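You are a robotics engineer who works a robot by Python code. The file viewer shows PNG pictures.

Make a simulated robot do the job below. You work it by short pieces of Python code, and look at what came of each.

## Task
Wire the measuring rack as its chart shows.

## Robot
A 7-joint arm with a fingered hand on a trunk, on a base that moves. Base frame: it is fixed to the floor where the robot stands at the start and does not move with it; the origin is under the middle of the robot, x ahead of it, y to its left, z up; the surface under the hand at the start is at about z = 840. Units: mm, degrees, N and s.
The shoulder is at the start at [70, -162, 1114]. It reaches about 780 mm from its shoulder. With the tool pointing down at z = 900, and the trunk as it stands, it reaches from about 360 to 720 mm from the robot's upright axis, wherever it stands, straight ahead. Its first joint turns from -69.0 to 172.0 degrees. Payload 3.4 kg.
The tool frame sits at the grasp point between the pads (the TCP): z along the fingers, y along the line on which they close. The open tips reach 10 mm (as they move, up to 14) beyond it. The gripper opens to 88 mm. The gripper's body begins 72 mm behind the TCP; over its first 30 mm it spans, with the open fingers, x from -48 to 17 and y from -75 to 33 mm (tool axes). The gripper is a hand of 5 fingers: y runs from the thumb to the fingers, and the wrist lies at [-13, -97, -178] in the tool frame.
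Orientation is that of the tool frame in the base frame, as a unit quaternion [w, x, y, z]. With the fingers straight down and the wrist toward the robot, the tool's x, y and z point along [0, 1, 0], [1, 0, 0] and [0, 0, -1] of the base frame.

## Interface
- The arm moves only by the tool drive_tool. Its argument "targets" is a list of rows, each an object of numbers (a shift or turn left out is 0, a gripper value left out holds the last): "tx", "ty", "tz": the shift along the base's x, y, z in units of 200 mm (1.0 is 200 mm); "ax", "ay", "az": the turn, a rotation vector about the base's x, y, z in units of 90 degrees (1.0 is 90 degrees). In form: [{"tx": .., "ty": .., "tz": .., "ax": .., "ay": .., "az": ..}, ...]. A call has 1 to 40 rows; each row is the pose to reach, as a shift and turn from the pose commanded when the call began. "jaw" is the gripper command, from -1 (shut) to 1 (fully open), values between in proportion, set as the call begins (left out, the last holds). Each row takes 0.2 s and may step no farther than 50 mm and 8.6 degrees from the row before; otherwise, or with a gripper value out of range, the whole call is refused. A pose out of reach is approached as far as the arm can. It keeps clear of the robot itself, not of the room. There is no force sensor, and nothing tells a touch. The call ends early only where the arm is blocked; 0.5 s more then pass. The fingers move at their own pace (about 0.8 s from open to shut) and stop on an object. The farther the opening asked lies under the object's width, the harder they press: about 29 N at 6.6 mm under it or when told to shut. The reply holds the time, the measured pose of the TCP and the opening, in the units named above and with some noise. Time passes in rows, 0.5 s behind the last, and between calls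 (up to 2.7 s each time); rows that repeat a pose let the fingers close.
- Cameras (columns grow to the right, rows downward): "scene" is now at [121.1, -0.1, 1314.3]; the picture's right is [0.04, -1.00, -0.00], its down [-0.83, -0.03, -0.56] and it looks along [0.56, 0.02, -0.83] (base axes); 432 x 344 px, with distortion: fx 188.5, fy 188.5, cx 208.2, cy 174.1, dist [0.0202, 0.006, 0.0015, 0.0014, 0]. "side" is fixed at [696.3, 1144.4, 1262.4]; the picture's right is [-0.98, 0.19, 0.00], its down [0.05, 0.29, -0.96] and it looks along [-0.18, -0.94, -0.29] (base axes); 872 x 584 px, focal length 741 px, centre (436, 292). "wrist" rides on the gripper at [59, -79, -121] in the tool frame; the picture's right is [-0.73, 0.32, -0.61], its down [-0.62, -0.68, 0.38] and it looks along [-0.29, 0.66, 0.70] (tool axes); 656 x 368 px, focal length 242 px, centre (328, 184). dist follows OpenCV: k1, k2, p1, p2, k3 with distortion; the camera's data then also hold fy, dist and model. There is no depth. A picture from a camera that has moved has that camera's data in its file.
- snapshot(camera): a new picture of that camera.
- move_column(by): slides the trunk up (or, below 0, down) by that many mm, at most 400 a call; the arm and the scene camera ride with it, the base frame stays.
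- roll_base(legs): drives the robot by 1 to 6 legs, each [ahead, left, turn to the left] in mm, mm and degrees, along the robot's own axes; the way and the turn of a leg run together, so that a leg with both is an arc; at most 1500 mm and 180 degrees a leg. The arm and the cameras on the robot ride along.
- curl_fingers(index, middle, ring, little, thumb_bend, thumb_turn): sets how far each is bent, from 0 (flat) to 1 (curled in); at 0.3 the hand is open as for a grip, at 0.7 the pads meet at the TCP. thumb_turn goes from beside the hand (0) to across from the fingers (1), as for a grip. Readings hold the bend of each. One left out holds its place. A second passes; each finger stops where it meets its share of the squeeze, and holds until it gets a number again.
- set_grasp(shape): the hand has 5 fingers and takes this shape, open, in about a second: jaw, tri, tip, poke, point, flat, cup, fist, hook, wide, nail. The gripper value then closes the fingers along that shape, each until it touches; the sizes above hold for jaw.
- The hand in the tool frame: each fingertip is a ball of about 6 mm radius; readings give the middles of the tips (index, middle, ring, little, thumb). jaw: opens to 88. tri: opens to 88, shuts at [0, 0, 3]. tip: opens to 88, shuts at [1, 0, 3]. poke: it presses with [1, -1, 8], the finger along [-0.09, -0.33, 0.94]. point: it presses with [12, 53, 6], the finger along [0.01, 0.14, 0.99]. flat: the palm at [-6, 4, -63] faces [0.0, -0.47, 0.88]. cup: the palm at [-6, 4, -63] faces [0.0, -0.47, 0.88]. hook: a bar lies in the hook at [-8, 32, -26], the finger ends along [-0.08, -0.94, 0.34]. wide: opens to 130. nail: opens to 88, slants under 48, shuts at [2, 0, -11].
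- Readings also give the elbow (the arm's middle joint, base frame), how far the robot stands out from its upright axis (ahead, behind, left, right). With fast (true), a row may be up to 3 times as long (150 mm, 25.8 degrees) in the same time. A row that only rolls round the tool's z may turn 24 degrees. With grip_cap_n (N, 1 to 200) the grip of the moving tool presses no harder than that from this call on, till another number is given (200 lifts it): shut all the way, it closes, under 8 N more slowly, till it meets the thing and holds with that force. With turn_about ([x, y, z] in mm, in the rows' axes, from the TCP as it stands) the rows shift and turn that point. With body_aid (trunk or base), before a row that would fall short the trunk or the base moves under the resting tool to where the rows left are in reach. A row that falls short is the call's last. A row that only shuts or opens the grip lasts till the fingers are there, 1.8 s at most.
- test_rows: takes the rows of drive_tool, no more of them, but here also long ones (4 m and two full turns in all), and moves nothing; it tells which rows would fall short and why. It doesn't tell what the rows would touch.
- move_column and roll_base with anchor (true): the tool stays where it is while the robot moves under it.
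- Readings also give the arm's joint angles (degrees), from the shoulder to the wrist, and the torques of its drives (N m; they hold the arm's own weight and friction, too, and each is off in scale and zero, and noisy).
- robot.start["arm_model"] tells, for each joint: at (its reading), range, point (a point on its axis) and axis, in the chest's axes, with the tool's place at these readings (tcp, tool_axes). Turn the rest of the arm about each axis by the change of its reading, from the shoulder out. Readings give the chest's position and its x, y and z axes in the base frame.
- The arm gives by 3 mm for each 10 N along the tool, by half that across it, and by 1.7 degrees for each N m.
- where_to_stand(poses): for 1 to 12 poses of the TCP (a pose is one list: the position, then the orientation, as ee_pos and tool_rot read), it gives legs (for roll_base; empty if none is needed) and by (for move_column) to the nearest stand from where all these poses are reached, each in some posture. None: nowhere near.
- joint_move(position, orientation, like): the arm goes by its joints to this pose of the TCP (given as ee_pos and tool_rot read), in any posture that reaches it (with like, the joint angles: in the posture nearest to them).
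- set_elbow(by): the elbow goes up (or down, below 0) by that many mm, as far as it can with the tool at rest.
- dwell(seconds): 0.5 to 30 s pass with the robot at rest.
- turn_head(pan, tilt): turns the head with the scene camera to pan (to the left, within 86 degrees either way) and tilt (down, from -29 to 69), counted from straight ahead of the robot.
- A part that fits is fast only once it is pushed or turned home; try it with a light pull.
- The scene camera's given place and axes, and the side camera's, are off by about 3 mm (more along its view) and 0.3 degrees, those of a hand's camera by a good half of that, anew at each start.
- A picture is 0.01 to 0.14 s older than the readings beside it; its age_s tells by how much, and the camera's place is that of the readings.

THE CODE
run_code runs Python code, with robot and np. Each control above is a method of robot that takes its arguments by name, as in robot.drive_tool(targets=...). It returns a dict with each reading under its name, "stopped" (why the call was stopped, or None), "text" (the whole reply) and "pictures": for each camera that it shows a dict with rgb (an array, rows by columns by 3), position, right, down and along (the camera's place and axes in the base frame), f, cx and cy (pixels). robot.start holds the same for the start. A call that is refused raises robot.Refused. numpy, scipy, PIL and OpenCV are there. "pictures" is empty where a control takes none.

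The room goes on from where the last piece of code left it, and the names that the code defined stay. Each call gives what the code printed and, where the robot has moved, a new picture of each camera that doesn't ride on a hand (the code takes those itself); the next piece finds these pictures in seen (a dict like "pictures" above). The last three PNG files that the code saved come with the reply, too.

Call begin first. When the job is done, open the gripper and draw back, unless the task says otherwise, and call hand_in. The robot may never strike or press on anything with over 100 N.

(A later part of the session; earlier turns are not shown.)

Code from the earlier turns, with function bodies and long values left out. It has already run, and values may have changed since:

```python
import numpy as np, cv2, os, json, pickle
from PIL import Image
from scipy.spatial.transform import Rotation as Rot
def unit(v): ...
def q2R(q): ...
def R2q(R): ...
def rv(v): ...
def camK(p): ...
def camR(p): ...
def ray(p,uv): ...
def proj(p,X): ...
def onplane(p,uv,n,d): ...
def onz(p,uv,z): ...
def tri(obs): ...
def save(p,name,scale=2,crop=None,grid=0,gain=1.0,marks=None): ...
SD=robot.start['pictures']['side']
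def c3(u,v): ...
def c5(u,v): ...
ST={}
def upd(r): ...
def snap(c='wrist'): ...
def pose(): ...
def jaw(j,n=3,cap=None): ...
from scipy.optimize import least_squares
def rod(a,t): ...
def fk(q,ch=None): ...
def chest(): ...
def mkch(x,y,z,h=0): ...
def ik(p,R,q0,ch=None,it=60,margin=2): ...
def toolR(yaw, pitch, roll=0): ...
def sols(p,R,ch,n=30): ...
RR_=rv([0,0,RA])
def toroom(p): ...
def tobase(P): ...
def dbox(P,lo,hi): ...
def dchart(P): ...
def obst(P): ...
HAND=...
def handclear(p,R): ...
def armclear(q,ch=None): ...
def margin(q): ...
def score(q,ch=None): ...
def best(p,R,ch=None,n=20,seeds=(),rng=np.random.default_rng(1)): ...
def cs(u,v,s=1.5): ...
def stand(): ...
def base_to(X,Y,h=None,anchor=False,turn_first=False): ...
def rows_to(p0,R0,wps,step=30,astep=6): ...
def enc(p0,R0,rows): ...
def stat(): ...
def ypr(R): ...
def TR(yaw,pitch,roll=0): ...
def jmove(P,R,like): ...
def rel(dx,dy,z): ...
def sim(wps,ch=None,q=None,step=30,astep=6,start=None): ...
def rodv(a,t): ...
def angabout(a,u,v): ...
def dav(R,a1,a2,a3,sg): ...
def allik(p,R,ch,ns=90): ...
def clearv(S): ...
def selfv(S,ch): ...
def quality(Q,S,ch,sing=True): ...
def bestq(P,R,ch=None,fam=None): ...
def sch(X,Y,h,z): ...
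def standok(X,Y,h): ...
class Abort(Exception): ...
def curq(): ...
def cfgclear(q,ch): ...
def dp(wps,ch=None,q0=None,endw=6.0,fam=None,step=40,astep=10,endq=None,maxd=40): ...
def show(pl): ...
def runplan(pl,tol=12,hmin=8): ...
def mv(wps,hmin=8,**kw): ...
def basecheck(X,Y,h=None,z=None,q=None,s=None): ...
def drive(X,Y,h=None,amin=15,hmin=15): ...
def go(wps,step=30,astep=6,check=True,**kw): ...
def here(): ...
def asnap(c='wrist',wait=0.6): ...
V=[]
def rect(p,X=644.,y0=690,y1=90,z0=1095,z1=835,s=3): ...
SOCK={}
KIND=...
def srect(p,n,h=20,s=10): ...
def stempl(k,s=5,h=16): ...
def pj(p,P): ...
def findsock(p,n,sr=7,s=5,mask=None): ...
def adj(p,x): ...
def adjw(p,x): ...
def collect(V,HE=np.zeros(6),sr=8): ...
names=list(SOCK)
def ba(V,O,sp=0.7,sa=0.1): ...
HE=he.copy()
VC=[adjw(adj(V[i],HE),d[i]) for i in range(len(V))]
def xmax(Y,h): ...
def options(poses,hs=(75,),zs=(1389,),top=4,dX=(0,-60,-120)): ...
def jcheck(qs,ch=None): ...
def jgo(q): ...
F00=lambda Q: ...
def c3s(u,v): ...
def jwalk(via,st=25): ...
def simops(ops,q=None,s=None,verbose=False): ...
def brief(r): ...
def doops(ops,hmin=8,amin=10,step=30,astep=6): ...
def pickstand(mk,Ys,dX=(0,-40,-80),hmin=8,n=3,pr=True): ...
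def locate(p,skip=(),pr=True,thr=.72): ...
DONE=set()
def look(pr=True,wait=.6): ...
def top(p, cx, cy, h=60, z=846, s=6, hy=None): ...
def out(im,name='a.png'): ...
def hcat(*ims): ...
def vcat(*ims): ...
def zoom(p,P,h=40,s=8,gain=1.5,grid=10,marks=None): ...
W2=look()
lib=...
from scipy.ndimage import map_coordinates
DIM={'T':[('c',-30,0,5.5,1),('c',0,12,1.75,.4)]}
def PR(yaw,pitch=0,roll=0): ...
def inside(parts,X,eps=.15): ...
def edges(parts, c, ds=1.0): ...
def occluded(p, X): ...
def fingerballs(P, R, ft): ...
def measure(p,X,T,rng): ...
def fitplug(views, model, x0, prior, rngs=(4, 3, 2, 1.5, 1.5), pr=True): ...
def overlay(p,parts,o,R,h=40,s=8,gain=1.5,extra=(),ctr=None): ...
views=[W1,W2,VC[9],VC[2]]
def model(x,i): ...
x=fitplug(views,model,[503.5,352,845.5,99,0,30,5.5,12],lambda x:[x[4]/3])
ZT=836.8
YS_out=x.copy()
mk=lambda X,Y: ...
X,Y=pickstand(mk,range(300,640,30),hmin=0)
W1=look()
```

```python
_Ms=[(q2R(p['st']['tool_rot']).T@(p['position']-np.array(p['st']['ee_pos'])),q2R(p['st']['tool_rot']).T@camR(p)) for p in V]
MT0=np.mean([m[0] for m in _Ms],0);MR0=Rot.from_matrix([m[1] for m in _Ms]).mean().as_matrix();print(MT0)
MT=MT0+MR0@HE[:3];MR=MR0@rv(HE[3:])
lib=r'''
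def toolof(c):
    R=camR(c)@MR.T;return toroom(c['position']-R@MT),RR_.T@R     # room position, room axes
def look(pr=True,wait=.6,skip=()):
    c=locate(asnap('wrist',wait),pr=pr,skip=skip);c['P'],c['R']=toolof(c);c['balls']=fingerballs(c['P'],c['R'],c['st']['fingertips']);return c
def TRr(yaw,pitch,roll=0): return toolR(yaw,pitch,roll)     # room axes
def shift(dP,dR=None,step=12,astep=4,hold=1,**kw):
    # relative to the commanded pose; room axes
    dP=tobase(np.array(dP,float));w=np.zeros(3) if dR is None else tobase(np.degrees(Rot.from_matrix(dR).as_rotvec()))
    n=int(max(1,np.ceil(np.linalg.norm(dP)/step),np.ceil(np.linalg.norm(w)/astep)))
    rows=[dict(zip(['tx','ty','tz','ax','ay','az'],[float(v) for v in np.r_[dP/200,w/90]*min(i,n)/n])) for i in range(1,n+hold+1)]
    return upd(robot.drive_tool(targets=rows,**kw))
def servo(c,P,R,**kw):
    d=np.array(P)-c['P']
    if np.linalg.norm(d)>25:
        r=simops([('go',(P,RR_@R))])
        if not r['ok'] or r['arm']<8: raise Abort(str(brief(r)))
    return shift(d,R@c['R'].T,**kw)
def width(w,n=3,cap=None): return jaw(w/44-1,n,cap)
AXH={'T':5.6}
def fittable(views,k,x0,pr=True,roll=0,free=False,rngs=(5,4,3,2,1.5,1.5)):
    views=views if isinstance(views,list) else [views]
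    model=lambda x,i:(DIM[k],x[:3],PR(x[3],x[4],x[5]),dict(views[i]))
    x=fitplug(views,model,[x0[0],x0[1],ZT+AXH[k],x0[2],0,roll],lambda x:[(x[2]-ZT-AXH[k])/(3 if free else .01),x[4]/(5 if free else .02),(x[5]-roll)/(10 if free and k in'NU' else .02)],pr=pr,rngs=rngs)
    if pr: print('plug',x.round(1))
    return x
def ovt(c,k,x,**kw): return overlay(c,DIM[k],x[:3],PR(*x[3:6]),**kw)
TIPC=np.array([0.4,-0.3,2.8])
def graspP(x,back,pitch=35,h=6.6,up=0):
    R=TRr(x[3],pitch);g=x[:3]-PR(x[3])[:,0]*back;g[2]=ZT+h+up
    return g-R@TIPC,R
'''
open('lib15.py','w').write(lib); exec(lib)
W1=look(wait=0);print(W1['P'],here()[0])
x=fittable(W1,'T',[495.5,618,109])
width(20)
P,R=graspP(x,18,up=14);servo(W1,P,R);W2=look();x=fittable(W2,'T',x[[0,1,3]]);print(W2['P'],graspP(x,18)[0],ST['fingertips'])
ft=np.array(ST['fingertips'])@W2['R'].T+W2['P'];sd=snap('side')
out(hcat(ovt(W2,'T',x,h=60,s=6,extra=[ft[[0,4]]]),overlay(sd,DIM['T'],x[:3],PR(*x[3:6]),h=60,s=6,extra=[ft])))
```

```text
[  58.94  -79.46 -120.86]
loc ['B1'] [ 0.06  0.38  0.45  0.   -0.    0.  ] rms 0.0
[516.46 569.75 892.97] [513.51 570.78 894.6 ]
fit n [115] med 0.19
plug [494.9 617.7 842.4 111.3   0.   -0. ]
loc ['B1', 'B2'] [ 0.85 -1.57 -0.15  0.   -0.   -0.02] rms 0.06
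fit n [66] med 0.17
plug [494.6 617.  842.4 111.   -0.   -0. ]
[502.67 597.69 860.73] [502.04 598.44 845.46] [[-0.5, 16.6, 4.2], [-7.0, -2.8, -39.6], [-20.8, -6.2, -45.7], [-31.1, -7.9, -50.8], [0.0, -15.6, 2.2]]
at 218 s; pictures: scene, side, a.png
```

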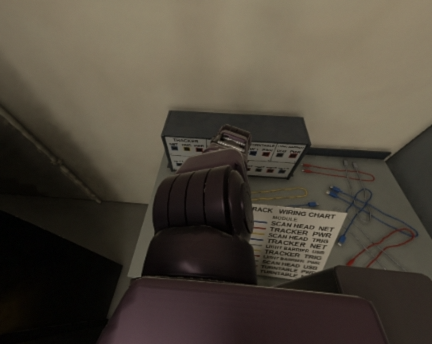

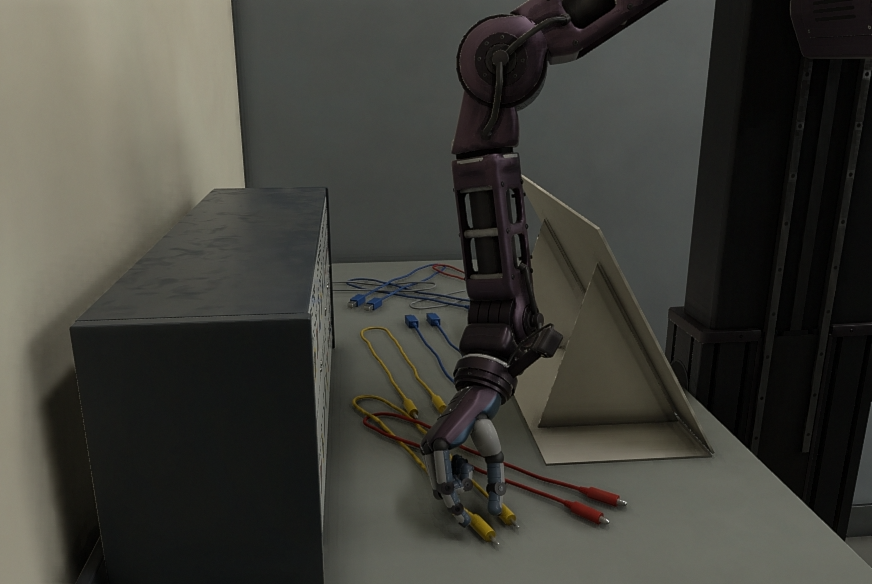

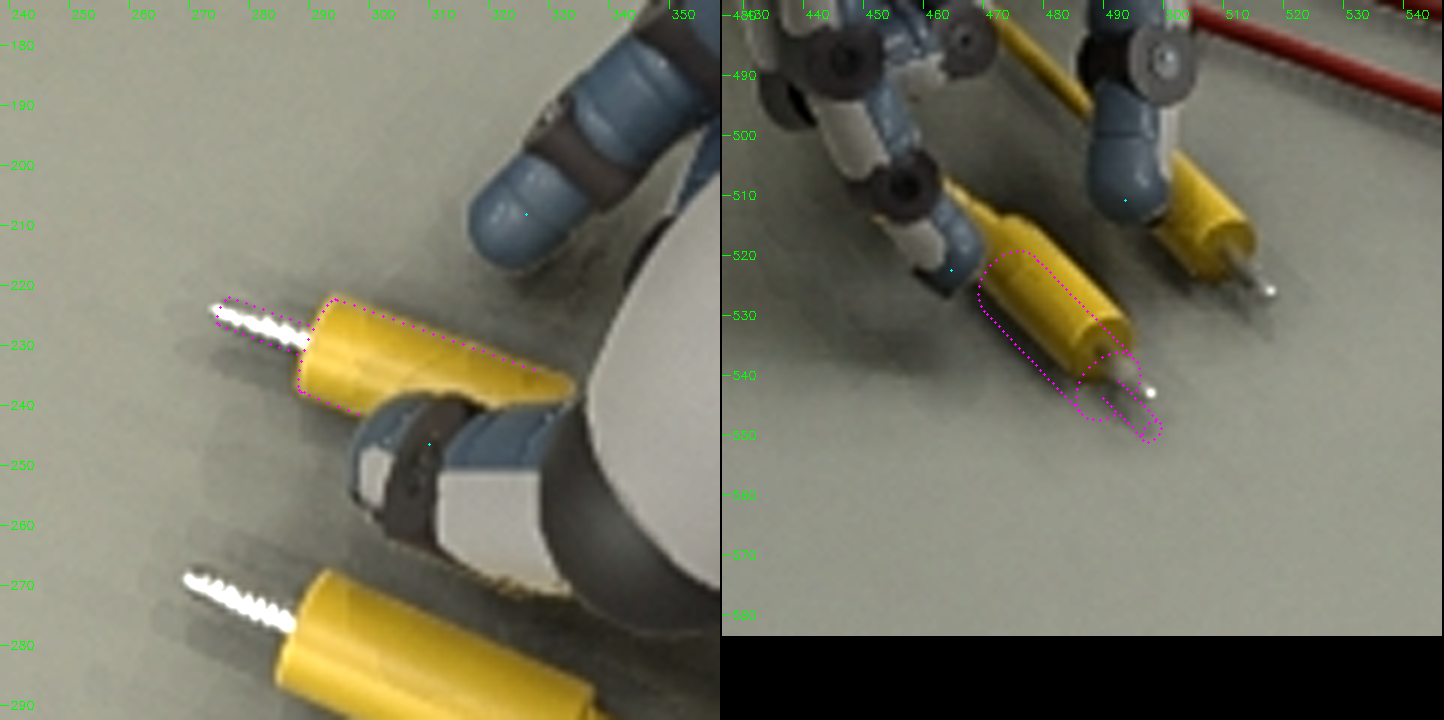

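```python
MTn=MT-np.array([-0.8,0.2,2.9]);hep=MR0.T@(MTn-MT0);print(hep)
def ba(V,O,sp=0.7,sa=0.06,hs=0.6):
    nv=len(V);S0_=np.array([SOCK[n] for n in names]);vi=np.array([o[0] for o in O]);si=np.array([names.index(o[1]) for o in O]);UV=np.array([o[2] for o in O])
    def un(x):
        he=x[:6];X0,k,zt,zb,yb,pb=x[6:12];S=S0_.copy()
        S[:10,1]+=x[12:22];S[10:,1]=yb-pb*np.arange(10);S[:10,2]=zt;S[10:,2]=zb;S[:,0]=X0+k*(S[:,1]-390)/1000
        return he,S,x[22:].reshape(nv,6)
    def f(x):
        he,S,d=un(x);r=np.zeros((len(O),2))
        for i in range(nv): r[vi==i]=(pj(adjw(adj(V[i],he),d[i]),S[si[vi==i]])[0]-UV[vi==i])/.15
        return np.r_[np.ravel(r),(d/np.array([sp]*3+[sa]*3)).ravel(),(he[:3]-hep)/hs,he[3:]/.3,x[12:22]/20]
    x0=np.r_[HE,646,0,1014,899,638,54,np.zeros(10+6*nv)]
    s=least_squares(f,x0,loss='soft_l1');he,S,d=un(s.x)
    return he,S,d,s.x[6:12],s.fun[:2*len(O)].reshape(-1,2)*.15
def raw(c):
    p=adjw(c,np.zeros(6));x=c['dx']
    R=rv(tobase(x[3:6])).T@camR(c);pos=c['position']-tobase(x[:3]);R0=R@rv(HE[3:]).T
    p['position']=pos-R0@HE[:3];p['right'],p['down'],p['along']=R0.T;return p
V+=[raw(W1),raw(W2)]
O=collect(V,HE,4);he,S,d,par,res=ba(V,O);print(len(O),'he',he,'par',par,'rms',res.std(0));print(S[:10,1]);print(d[:,:3].T)
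ZT+=S[10,2]-SOCK['B1'][2]
for i,n in enumerate(names): SOCK[n]=S[i].copy()
HE=he.copy();MT=MT0+MR0@HE[:3];MR=MR0@rv(HE[3:]);print(MT,ZT)
VC=[adjw(adj(V[i],HE),d[i]) for i in range(len(V))]
W2=look();x=fittable(W2,'T',x[[0,1,3]]);print(W2['P'],graspP(x,18)[0],ST['fingertips'])
ft=np.array(ST['fingertips'])@W2['R'].T+W2['P'];sd=snap('side')
out(hcat(ovt(W2,'T',x,h=40,s=8,extra=[ft[[0,4]]]),overlay(sd,DIM['T'],x[:3],PR(*x[3:6]),h=40,s=8,extra=[ft])))
```

```text
[ 0.75  0.53 -3.9 ]
53 he [ 0.56  0.93 -3.79 -0.24 -0.06 -0.1 ] par [ 646.14    0.01 1014.03  898.88  638.55   53.94] rms [0.07 0.09]
[645.45 591.67 537.69 475.   421.6  367.77 308.3  254.27 197.73 143.29]
[[ 0.38  0.82 -0.31 -0.97 -0.46  0.66 -0.21  0.05  0.67 -0.82 -0.2   0.3 ]
 [-0.28 -0.59  0.43 -0.19 -1.29 -0.02  0.42 -0.15  0.1   0.39  1.86 -0.15]
 [-0.41 -0.77  0.14  0.03 -0.01  0.1  -0.31  0.26 -0.2   1.47  0.34 -0.09]]
[  59.05  -82.4  -123.48] 839.2925850607897
loc ['B1', 'B2'] [ 0.39 -0.13 -0.14  0.01 -0.   -0.01] rms 0.06
fit n [65] med 0.18
plug [494.  617.4 844.9 111.1  -0.    0. ]
[502.19 599.17 860.74] [501.43 598.91 847.96] [[-0.5, 16.6, 4.2], [-7.0, -2.8, -39.6], [-20.8, -6.2, -45.7], [-31.1, -7.9, -50.8], [0.0, -15.6, 2.2]]
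at 219 s; pictures: scene, side, a.png
```

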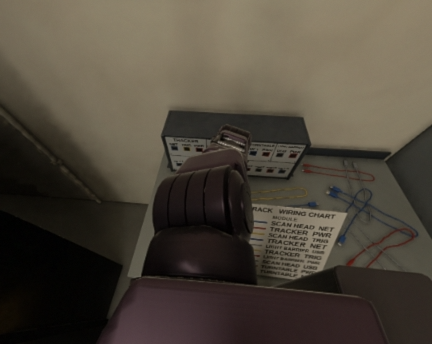

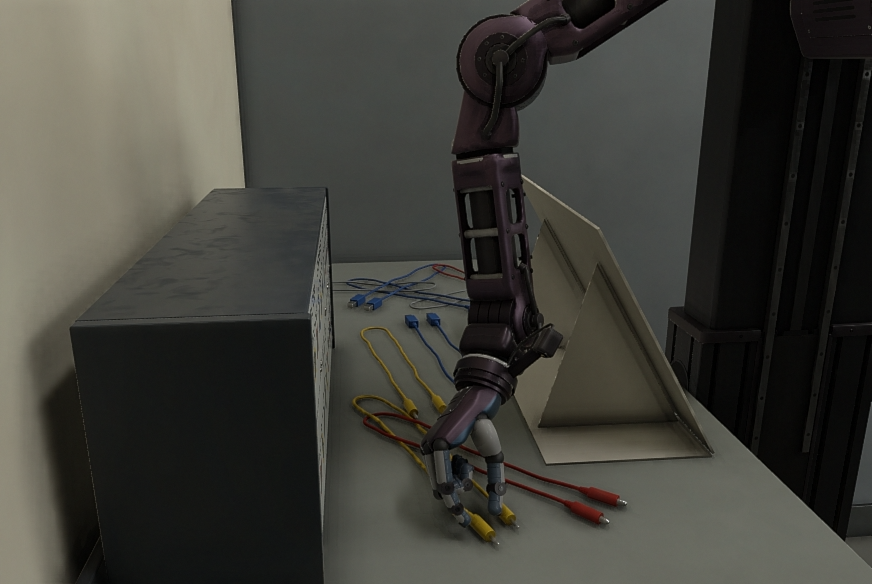

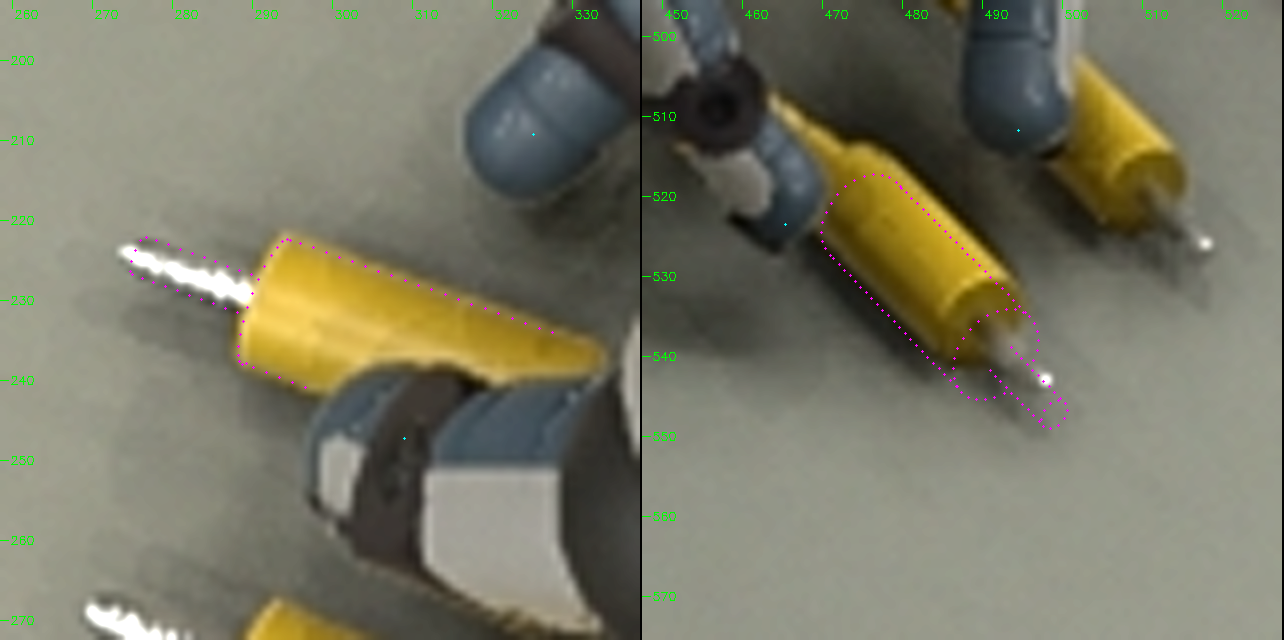

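```python
SOCK['T4'][1]=475.55
P,R=graspP(x,18,up=3);servo(W2,P,R);c=look();print(c['P'],c['st']['joint torques'])
x=fittable(c,'T',x[[0,1,3]])
P,R=graspP(x,18);servo(c,P,R);c=look();print(c['P'],P,c['st']['joint torques'],ST['fingertips'])
jaw(-1,6,cap=6);print(ST['grip_width'],ST['fingertips'][0],ST['fingertips'][4]);c1=look();s1=snap('side')
jaw(-1,4,cap=25);print(ST['grip_width'],ST['fingertips'][0],ST['fingertips'][4]);c2=look();s2=snap('side')
x2=fittable(c2,'T',x[[0,1,3]])
out(hcat(ovt(c1,'T',x,h=30,s=7),ovt(c2,'T',x2,h=30,s=7),zoom(s1,P,30,7),zoom(s2,P,30,7)))
```

```text
loc ['B1', 'B2', 'B3'] [ 1.06 -0.75  0.18  0.04 -0.   -0.02] rms 0.12
[501.07 599.4  851.18] [-0.3, 9.32, 1.41, -0.36, 0.01, -0.48, 0.05]
fit n [77] med 0.26
plug [493.6 617.4 844.9 113.1  -0.    0. ]
loc ['B1', 'B2', 'B3'] [ 0.03 -0.95 -0.62  0.02  0.   -0.02] rms 0.07
[503.04 598.79 848.95] [501.67 599.17 847.96] [0.24, 8.08, 1.27, -0.47, -0.11, -0.03, 0.02] [[-0.2, 16.5, 2.7], [-7.0, -2.8, -39.6], [-20.8, -6.2, -45.7], [-31.1, -7.9, -50.8], [0.9, -16.1, 2.3]]
6.4 [1.2, 10.1, 2.7] [0.6, -9.7, 3.3]
loc ['B1', 'B2'] [ 0.33 -0.95 -0.71  0.    0.   -0.01] rms 0.05
4.6 [1.0, 9.1, 3.3] [1.9, -7.0, 2.1]
loc ['B1', 'B2'] [ 0.29 -0.94 -0.74  0.    0.   -0.01] rms 0.05
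fit n [53] med 0.24
plug [496.6 618.7 844.9 111.4  -0.    0. ]
at 225 s; pictures: scene, side, a.png
```

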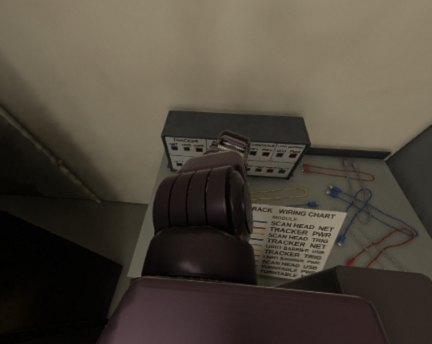

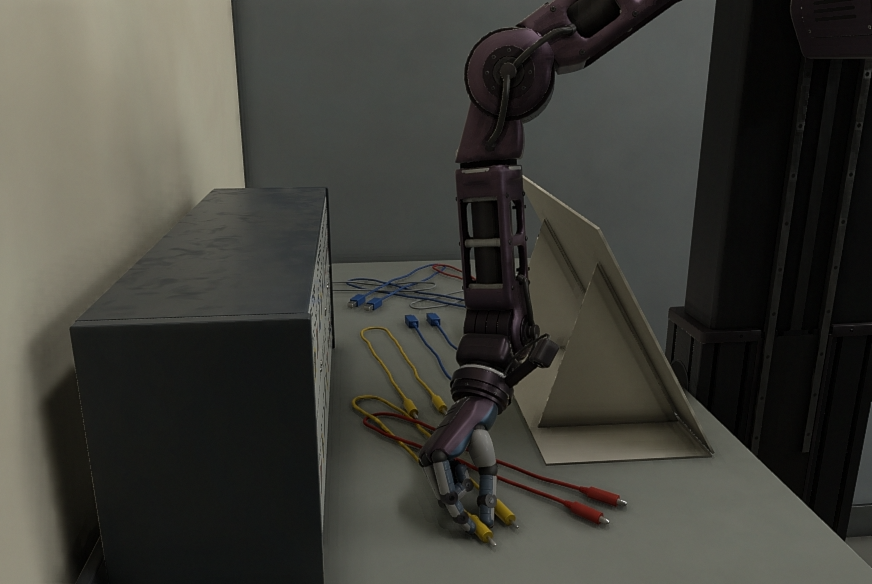

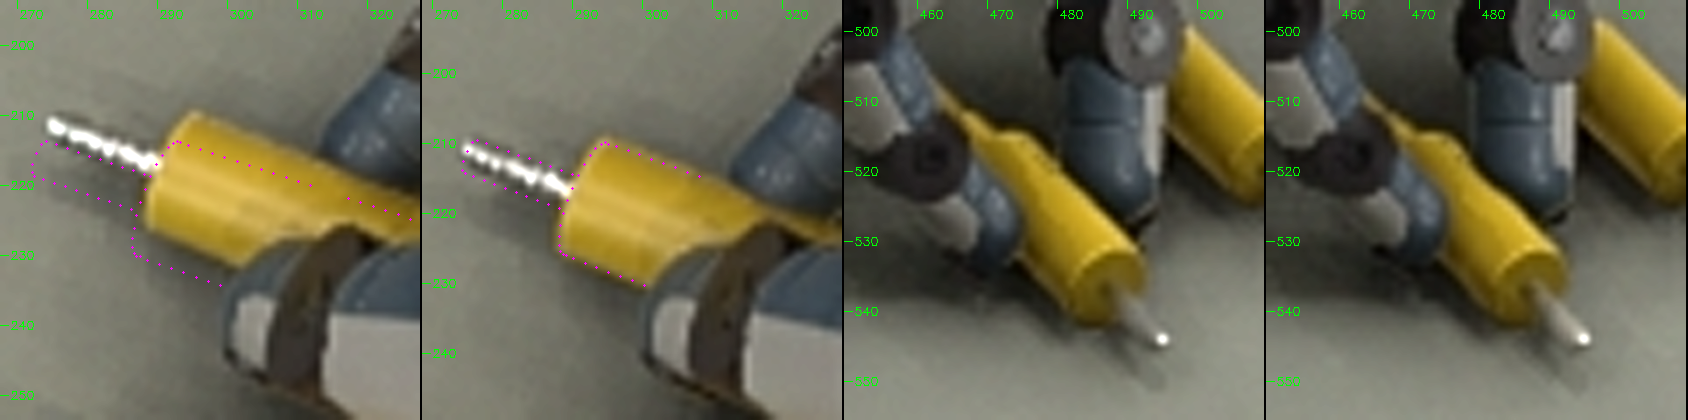

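```python
lib=r'''
SDX=np.zeros(6)
def sideview(c,sd=None):
    sd=adj(sd or snap('side'),SDX);sd['balls']=c['balls'];sd.pop('fl',None);return sd
RN=TRr(0,35).T     # plug axes in the tool frame for a level grasp at pitch 35
def handpose(c,g,RN_=None):
    # g: origin in tool frame (3), yaw, pitch, roll of the plug against the nominal hold
    return c['P']+c['R']@g[:3],c['R']@(RN if RN_ is None else RN_)@PR(*g[3:6])
def tohand(c,x):
    o=(x[:3]-c['P'])@c['R'];M=RN.T@c['R'].T@PR(*x[3:6]);a=Rot.from_matrix(M).as_euler('ZYX',degrees=True)
    return np.r_[o,a[0],-a[1],a[2]]
def fithand(views,k,g0,sy=1.0,syaw=3.,pr=True,rngs=(5,4,3,2,1.5,1.5),yref=None,sroll=4):
    # views: list of (wrist view, picture)
    g0=np.array(g0,float)
    model=lambda g,i:(DIM[k],*handpose(views[i][0],g),dict(views[i][1]))
    y0=g0[1] if yref is None else yref
    g=fitplug([v[1] for v in views],model,g0,lambda g:[(g[1]-y0)/sy,(g[3]-g0[3])/syaw,(g[5]-g0[5])/(sroll if k in'NU' else .01)],pr=pr,rngs=rngs)
    if pr: print('hold',g.round(1),'sd',fitplug.sd.round(1))
    return g
def ovh(c,p,k,g,**kw): return overlay(p,DIM[k],*handpose(c,g),**kw)
'''
open('lib16.py','w').write(lib); exec(lib)
g=tohand(c2,x2);print(g)
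shift([0,0,30],step=6);c3_=look();s3=sideview(c3_)
g3=fithand([(c3_,c3_)],'T',g,sy=.3,syaw=.5)
CAL=[(c2,s2),(c3_,s3)]
out(hcat(ovh(c3_,c3_,'T',g3,h=30,s=8),ovh(c3_,s3,'T',g3,h=30,s=8)));print(ST['grip_width'])
```

```text
[14.48  1.59 15.44 -1.43 -0.21  0.15]
loc ['B1'] [ 0.42 -0.59  0.32 -0.   -0.   -0.01] rms 0.01
fit n [64] med 0.28
hold [15.3  1.7 17.7 -1.5 -1.1  0.2] sd [0.2 0.3 0.6 0.5 1.2 0. ]
5.3
at 228 s; pictures: scene, side, a.png
```

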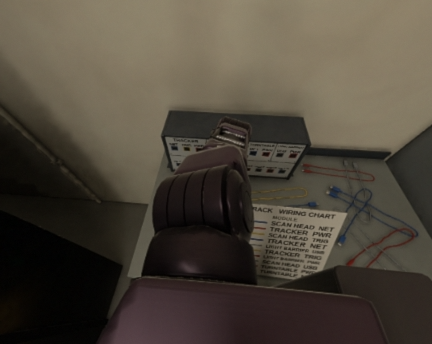

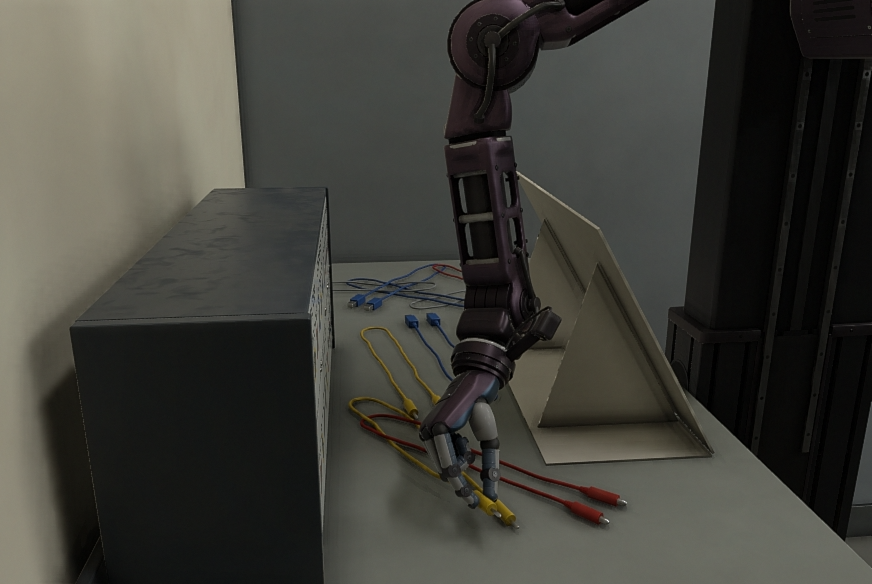

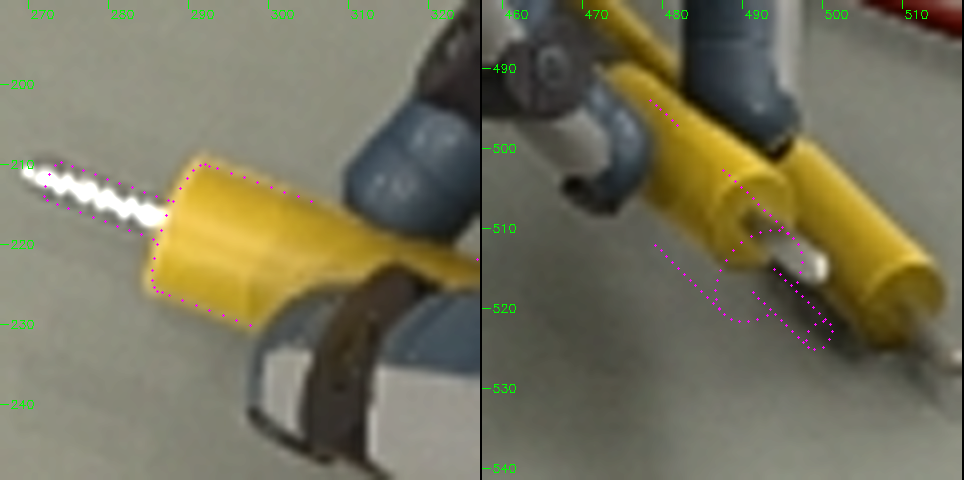

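```python
def sockpts(n):
    c=SOCK[n];return np.array([c+[0,a*14.6,b*13.8] for a,b in[(1,1),(1,-1),(-1,-1),(-1,1)]])
sd=np.mean([snap('side')['rgb'].astype(float) for i in range(6)],0);SDI=dict(SD);SDI['rgb']=sd.round().astype(np.uint8)
ims=[]
for y0 in (185,315,445):
    im=cv2.resize(SDI['rgb'][y0:y0+130,304:340],None,fx=14,fy=7,interpolation=cv2.INTER_CUBIC);im=np.clip(im*2.0,0,255).astype(np.uint8)
    for n in SOCK:
        for u in pj(SD,sockpts(n))[0]: cv2.circle(im,(int((u[0]-304+.5)*14),int((u[1]-y0+.5)*7)),2,{'N':(0,200,255),'T':(255,255,0),'P':(255,0,255),'U':(0,255,0)}[KIND[n]],-1)
    ims.append(im)
out(hcat(*ims))
```

```text
at 228 s; pictures: a.png
```

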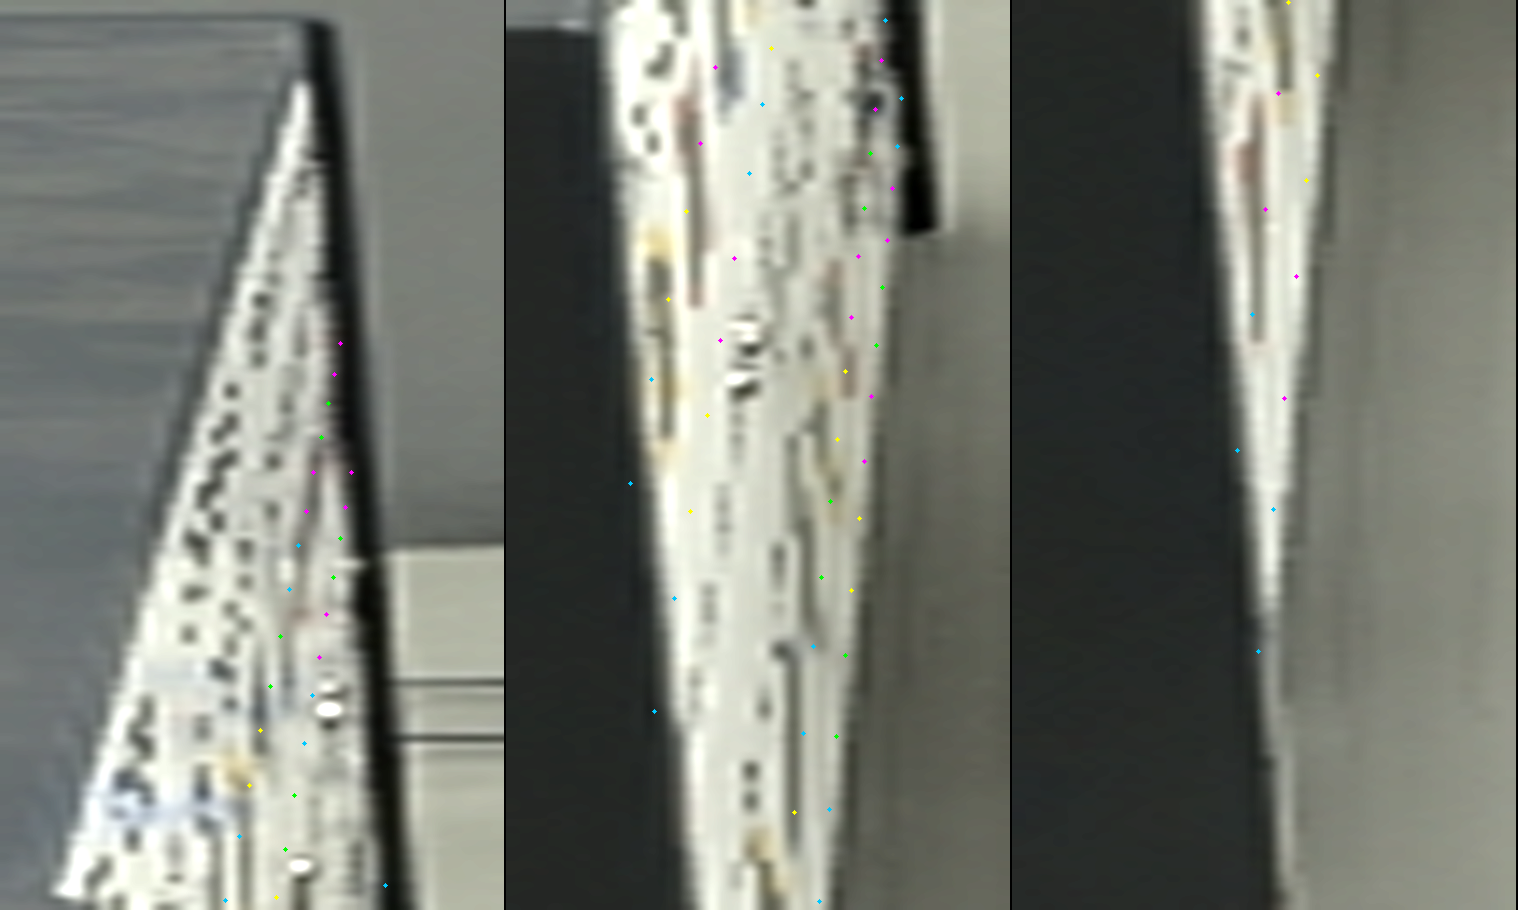

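```python
xo=fittable(c3_,'T',[470.5,595,110])
ys=YS_out[:6].copy();ys[:3]+=[-.68,.57,2.49];ys[4:]=0
TP=[ys,np.array([494,617.4,844.9,111.1,0,0]),xo]
def calside(items,x0):
    views=[it[0] for it in items]
    model=lambda x,i:(DIM[items[i][1]],items[i][2],items[i][3],adj(views[i],x))
    return fitplug(views,model,x0,lambda x:x/np.array([3,3,5,.3,.3,.3]),rngs=(4,3,2,1.5,1.5))
SCAL=[(dict(SD),'T',t[:3],PR(*t[3:6])) for t in TP]
SDX=calside(SCAL,[0,2,0,-0.15,0,0]);print(SDX)
out(hcat(*[overlay(adj(SD,SDX),DIM['T'],t[:3],PR(*t[3:6]),h=22,s=9) for t in TP]),'b.png')
mk=lambda X,Y:[('go',([530,590,905],TR(80,35))),('anchor',X,Y),('go',([565,545,905],TR(0,35)),([605,531,901],TR(0,35)))]
X,Y=pickstand(mk,range(420,700,30))
```

```text
fit n [114] med 0.18
plug [469.9 595.1 844.9 109.1  -0.    0. ]
fit n [115, 111, 115] med 0.2
[-0.76 -4.3  -7.29 -0.4   0.23  0.34]
7.4 10 510 {'ok': True, 'mm': 9, 'arm': 6, 'hand': 32, 'leg': 50, 'q': array([ -28.,   65.,  -34.,   69.,   43.,  -66., -150.]), 'me': 15, 's': array([  10.,  510.,   91., 1420.])}
7.4 30 480 {'ok': True, 'mm': 1, 'arm': 9, 'hand': 32, 'leg': 56, 'q': array([ -26.,   63.,  -31.,   73.,   40.,  -73., -150.]), 'me': 8, 's': array([  30.,  480.,   91., 1420.])}
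6.4 30 450 {'ok': True, 'mm': 1, 'arm': 7, 'hand': 32, 'leg': 78, 'q': array([ -15.,   65.,  -43.,   71.,   44.,  -73., -150.]), 'me': 8, 's': array([  30.,  450.,   91., 1420.])}
at 228 s; pictures: b.png
```

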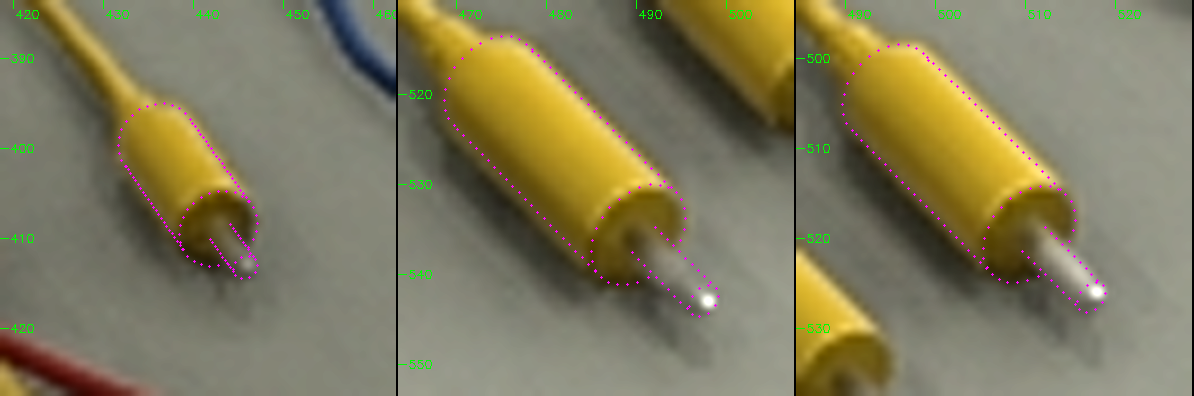

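```python
lib=r'''
def sideoffset(p,k,o,R,x0=None):
    # image place of the plug's origin, found by sliding the model in the picture
    c=adj(p,SDX)
    def model(x,i):
        q=dict(c);q['cx']=c['cx']+x[0];q['cy']=c['cy']+x[1];return DIM[k],o,R,q
    x=fitplug([c],model,[0,0] if x0 is None else x0,lambda x:x/20,pr=False,rngs=(3,2,1.5,1.5))
    return pj(c,o)[0]+x
def calside():
    PP=np.array([a[0] for a in SPTS]);UV=np.array([a[1] for a in SPTS]);W=np.array([a[2] for a in SPTS])[:,None]
    s=least_squares(lambda x:np.r_[((pj(adj(SD,x),PP)[0]-UV)/W).ravel(),x/np.array([3,3,5,.3,.3,.3])],np.zeros(6),loss='soft_l1')
    print('side',s.x,'res',(pj(adj(SD,s.x),PP)[0]-UV).round(1).tolist());return s.x
'''
open('lib17.py','w').write(lib); exec(lib)
SPTS=[(t[:3],sideoffset(dict(SD),'T',t[:3],PR(*t[3:6])),.6) for t in TP]
SDX=calside()
for name,mk in [('a',lambda X,Y:[('go',([560,590,900],TR(100,35))),('anchor',X,Y),('go',([585,560,905],TR(45,35)),([590,535,905],TR(0,35)),([605,531,901],TR(0,35)))]),
  ('b',lambda X,Y:[('go',([570,540,900],TR(95,35))),('anchor',X,Y),('go',([590,530,905],TR(45,35)),([590,531,905],TR(0,35)),([605,531,901],TR(0,35)))])]:
    print(name);X,Y=pickstand(mk,range(420,800,40))
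```

```text
side [-0.08  1.55 -1.67 -0.12  0.15  0.09] res [[0.1, -0.1], [-0.1, -0.0], [0.0, 0.2]]
a
21.8 10 500 {'ok': True, 'mm': 12, 'arm': 32, 'hand': 32, 'leg': 57, 'q': array([ -25.,   65.,  -37.,   69.,   44.,  -66., -150.]), 'me': 15, 's': array([  10.,  500.,   91., 1420.])}
19.0 -20 540 {'ok': True, 'mm': 19, 'arm': 23, 'hand': 32, 'leg': 58, 'q': array([ -28.,   65.,  -40.,   61.,   47.,  -57., -153.]), 'me': 19, 's': array([ -20.,  540.,   91., 1420.])}
19.0 -10 460 {'ok': True, 'mm': 10, 'arm': 25, 'hand': 32, 'leg': 98, 'q': array([ -16.,   63.,  -38.,   60.,   44.,  -68., -159.]), 'me': 13, 's': array([ -10.,  460.,   91., 1420.])}
b
22.8 10 500 {'ok': True, 'mm': 13, 'arm': 31, 'hand': 30, 'leg': 57, 'q': array([ -25.,   65.,  -38.,   69.,   44.,  -66., -150.]), 'me': 15, 's': array([  10.,  500.,   91., 1420.])}
19.0 -10 460 {'ok': True, 'mm': 11, 'arm': 25, 'hand': 30, 'leg': 98, 'q': array([ -15.,   63.,  -39.,   60.,   44.,  -68., -159.]), 'me': 13, 's': array([ -10.,  460.,   91., 1420.])}
16.5 -20 540 {'ok': True, 'mm': 19, 'arm': 19, 'hand': 30, 'leg': 58, 'q': array([ -27.,   66.,  -41.,   61.,   47.,  -56., -153.]), 'me': 19, 's': array([ -20.,  540.,   91., 1420.])}
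at 228 s; pictures: none, as the robot has not moved
```

```python
doops([('go',([560,590,900],TR(100,35))),('anchor',0,520),('go',([585,560,905],TR(45,35)),([585,531,902],TR(0,35)))],step=20,astep=5);stat()
c=look();s_=sideview(c)
g=fithand([(c,c),(c,s_)],'T',[14.5,1.5,14.5,0,3,0],sy=2,syaw=6)
out(hcat(ovh(c,c,'T',g,h=45,s=8),ovh(c,s_,'T',g,h=45,s=8)));print(ST['grip_width'],ST['fingertips'])
```

```text
t 237.1 P [584.  531.3 901. ] ypr [-0.  35.1 -0.1] q [ -27.   68.  -42.   73.   44.  -64. -144.] elb [ 437.  552. 1290.] w 0.3 stand [   0.  518.   91. 1419.] clr ('chart', 91.2)
loc ['B2', 'B3', 'B4', 'B5', 'B6', 'B7', 'B8', 'B9', 'B10'] [-0.1  -0.65  0.68 -0.05 -0.    0.02] rms 0.09
fit n [10, 30] med 0.13
hold [21.1 -9.3 -2.1  2.7 24.  -0. ] sd [0.3 1.5 0.8 3.9 1.6 0. ]
0.3 [[6.0, -19.1, -9.3], [-8.4, 2.6, -45.0], [-21.7, -4.3, -54.4], [-31.4, -4.9, -59.0], [-2.9, 14.1, -6.3]]
at 238 s; pictures: scene, side, a.png
```

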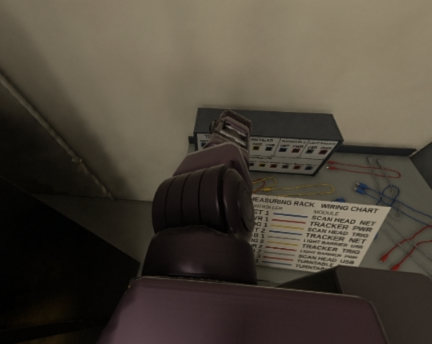

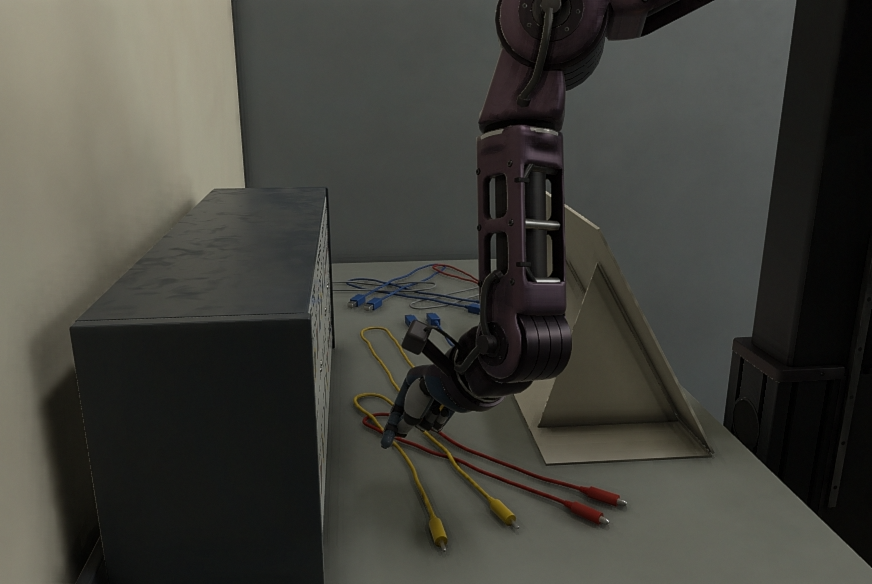

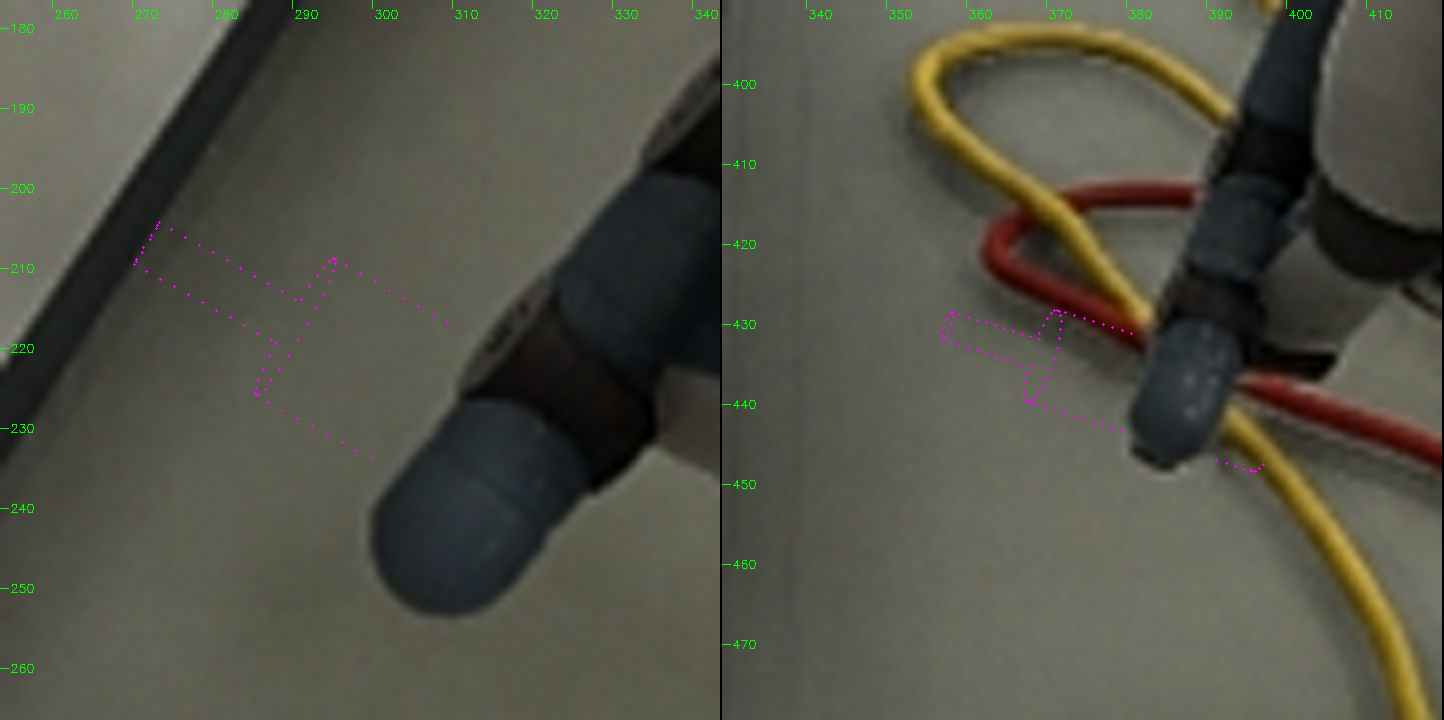

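```python
upd(robot.set_grasp(shape='tip'));width(22,4,cap=200);print(ST['fingertips'])
sd=adj(snap('side'),SDX);print(toroom(onz(sd,[(441,542),(435,522)],ZT+5.6)))
mk=lambda X,Y:[('go',([585,560,905],TR(45,35))),('anchor',X,Y),('go',([560,580,890],TR(95,35)),([548,600,852],TR(97,35)))]
X,Y=pickstand(mk,range(380,560,30),hmin=0)
doops([('go',([585,560,905],TR(45,35))),('anchor',X,Y),('go',([560,585,885],TR(95,35)))]);stat()
c=look();out(hcat(top(c,530,610,50,z=ZT+5.6,s=6)))
```

```text
[[0.0, 17.1, 2.7], [-7.7, -2.9, -39.1], [-21.3, -5.8, -45.4], [-30.3, -7.3, -52.1], [0.4, -17.9, 1.8]]
[[540.08 621.35 844.89]
 [541.88 590.21 844.89]]
30.5 30 470 {'ok': True, 'mm': 16, 'arm': 35, 'hand': 4, 'leg': 57, 'q': array([ -26.,   59.,  -59.,   64.,  -58.,  -49., -133.]), 'me': 32, 's': array([  30.,  470.,   91., 1419.])}
29.4 30 440 {'ok': True, 'mm': 15, 'arm': 34, 'hand': 4, 'leg': 62, 'q': array([ -23.,   60.,  -58.,   65.,  -55.,  -47., -137.]), 'me': 34, 's': array([  30.,  440.,   91., 1419.])}
28.3 30 410 {'ok': True, 'mm': 14, 'arm': 33, 'hand': 4, 'leg': 69, 'q': array([ -20.,   60.,  -57.,   66.,  -51.,  -44., -142.]), 'me': 30, 's': array([  30.,  410.,   91., 1419.])}
t 247.9 P [560.8 584.4 884.6] ypr [94.7 34.9  0.2] q [ -33.   66.  -58.   73.  -53.  -53. -132.] elb [ 458.  482. 1286.] w 21.9 stand [  30.  472.   91. 1419.] clr ('chart', 51.4)
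loc ['B1'] [-0.22 -0.47 -0.68 -0.    0.01 -0.  ] rms 0.01
at 249 s; pictures: scene, side, a.png
```

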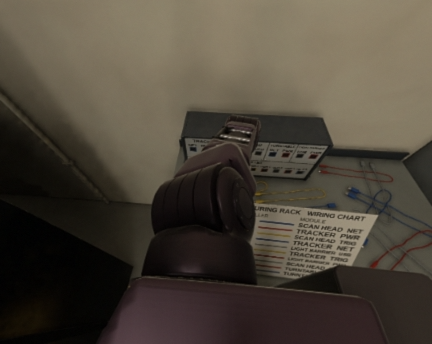

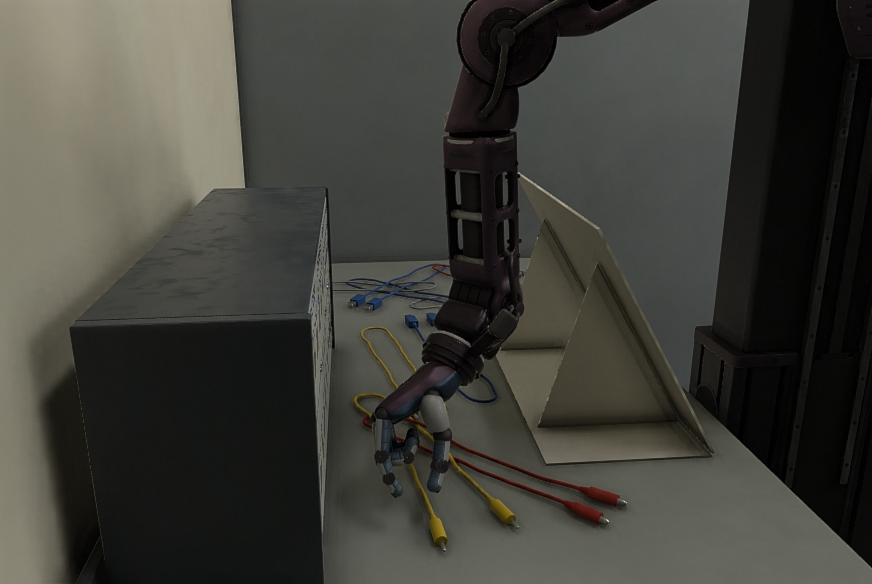

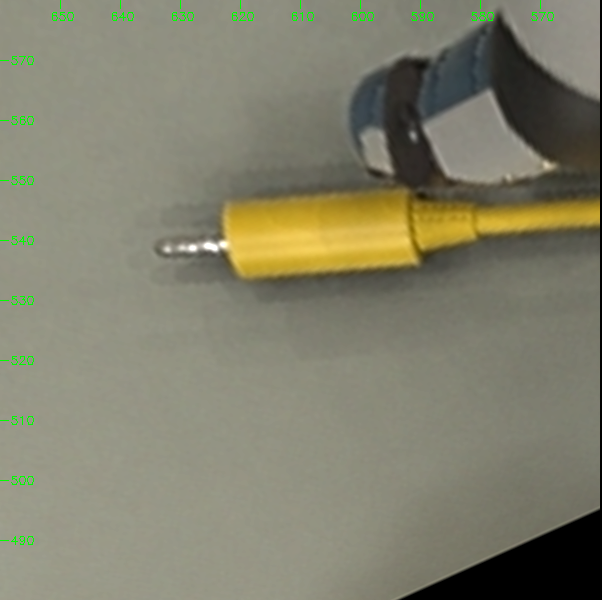

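```python
lib=r'''
def tips(): return ST['grip_width'],ST['fingertips'][0],ST['fingertips'][4]
def descend(c,k,x,back=18,w=20,h=6.0,pitch=35,tipc=None):
    width(w,3,cap=200)
    tc=TIPC if tipc is None else np.array(tipc)
    def gp(up):
        R=TRr(x[3],pitch);g=x[:3]-PR(x[3])[:,0]*back;g[2]=ZT+h+up;return g-R@tc,R
    servo(c,*gp(18));c=look(pr=False);x=fittable(c,k,x[[0,1,3]],pr=False,roll=x[5])
    servo(c,*gp(3),step=6);c=look(pr=False)
    servo(c,*gp(0));c=look(pr=False);e=gp(0)[0]-c['P']
    if np.abs(e).max()>.7: shift(e*.8);c=look(pr=False)
    print('descend err',(gp(0)[0]-c['P']).round(1),'plug',x.round(1),'tq',ST['joint torques']);return c,x
'''
open('lib18.py','w').write(lib); exec(lib)
x=fittable(c,'T',[539.8,621,94])
c,x=descend(c,'T',x,h=5.8)
jaw(-1,6,cap=7);print(tips());c1=look(pr=False);g=tohand(c1,x);ims=[]
def rec(lbl):
    global g
    c=look(pr=False);s=sideview(c);g=fithand([(c,c),(c,s)],'T',g,sy=2,syaw=6,pr=False);print(lbl,g.round(1),tips())
    ims.append(vcat(ovh(c,c,'T',g,h=25,s=6),ovh(c,s,'T',g,h=25,s=6)))
rec('closed')
shift([0,0,5],step=3);rec('lift')
upd(robot.dwell(seconds=10));rec('7N 10s')
jaw(-1,3,cap=13);rec('13N')
upd(robot.dwell(seconds=10));rec('13N 10s')
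out(hcat(*ims))
```

```text
fit n [99] med 0.1
plug [539.6 620.5 844.9  94.6  -0.    0. ]
descend err [-0.1  0.1 -2.1] plug [539.6 620.1 844.9  94.4  -0.   -0. ] tq [-2.07, 5.94, -0.21, 0.07, 0.04, 0.97, -0.21]
(5.8, [0.1, 9.2, 3.9], [2.0, -10.5, 3.0])
closed [13.5 -0.3 15.1  0.5 -2.3  0.6] (5.4, [0.1, 9.2, 3.9], [2.0, -10.5, 3.0])
lift [13.2 -0.4 15.5  0.  -2.8  0.6] (4.9, [0.1, 9.2, 3.9], [2.7, -11.3, 2.6])
7N 10s [13.2 -0.1 16.  -0.1 -2.7  0.6] (2.9, [0.7, 10.2, 3.3], [1.9, -9.8, 2.7])
13N [13.3 -0.5 15.4  1.  -2.5  0.6] (5.4, [0.3, 9.4, 4.1], [1.9, -9.8, 2.7])
13N 10s [13.   0.  16.2 -0.3 -3.   0.6] (3.0, [0.3, 9.4, 4.1], [0.5, -10.0, 3.3])
at 282 s; pictures: scene, side, a.png
```

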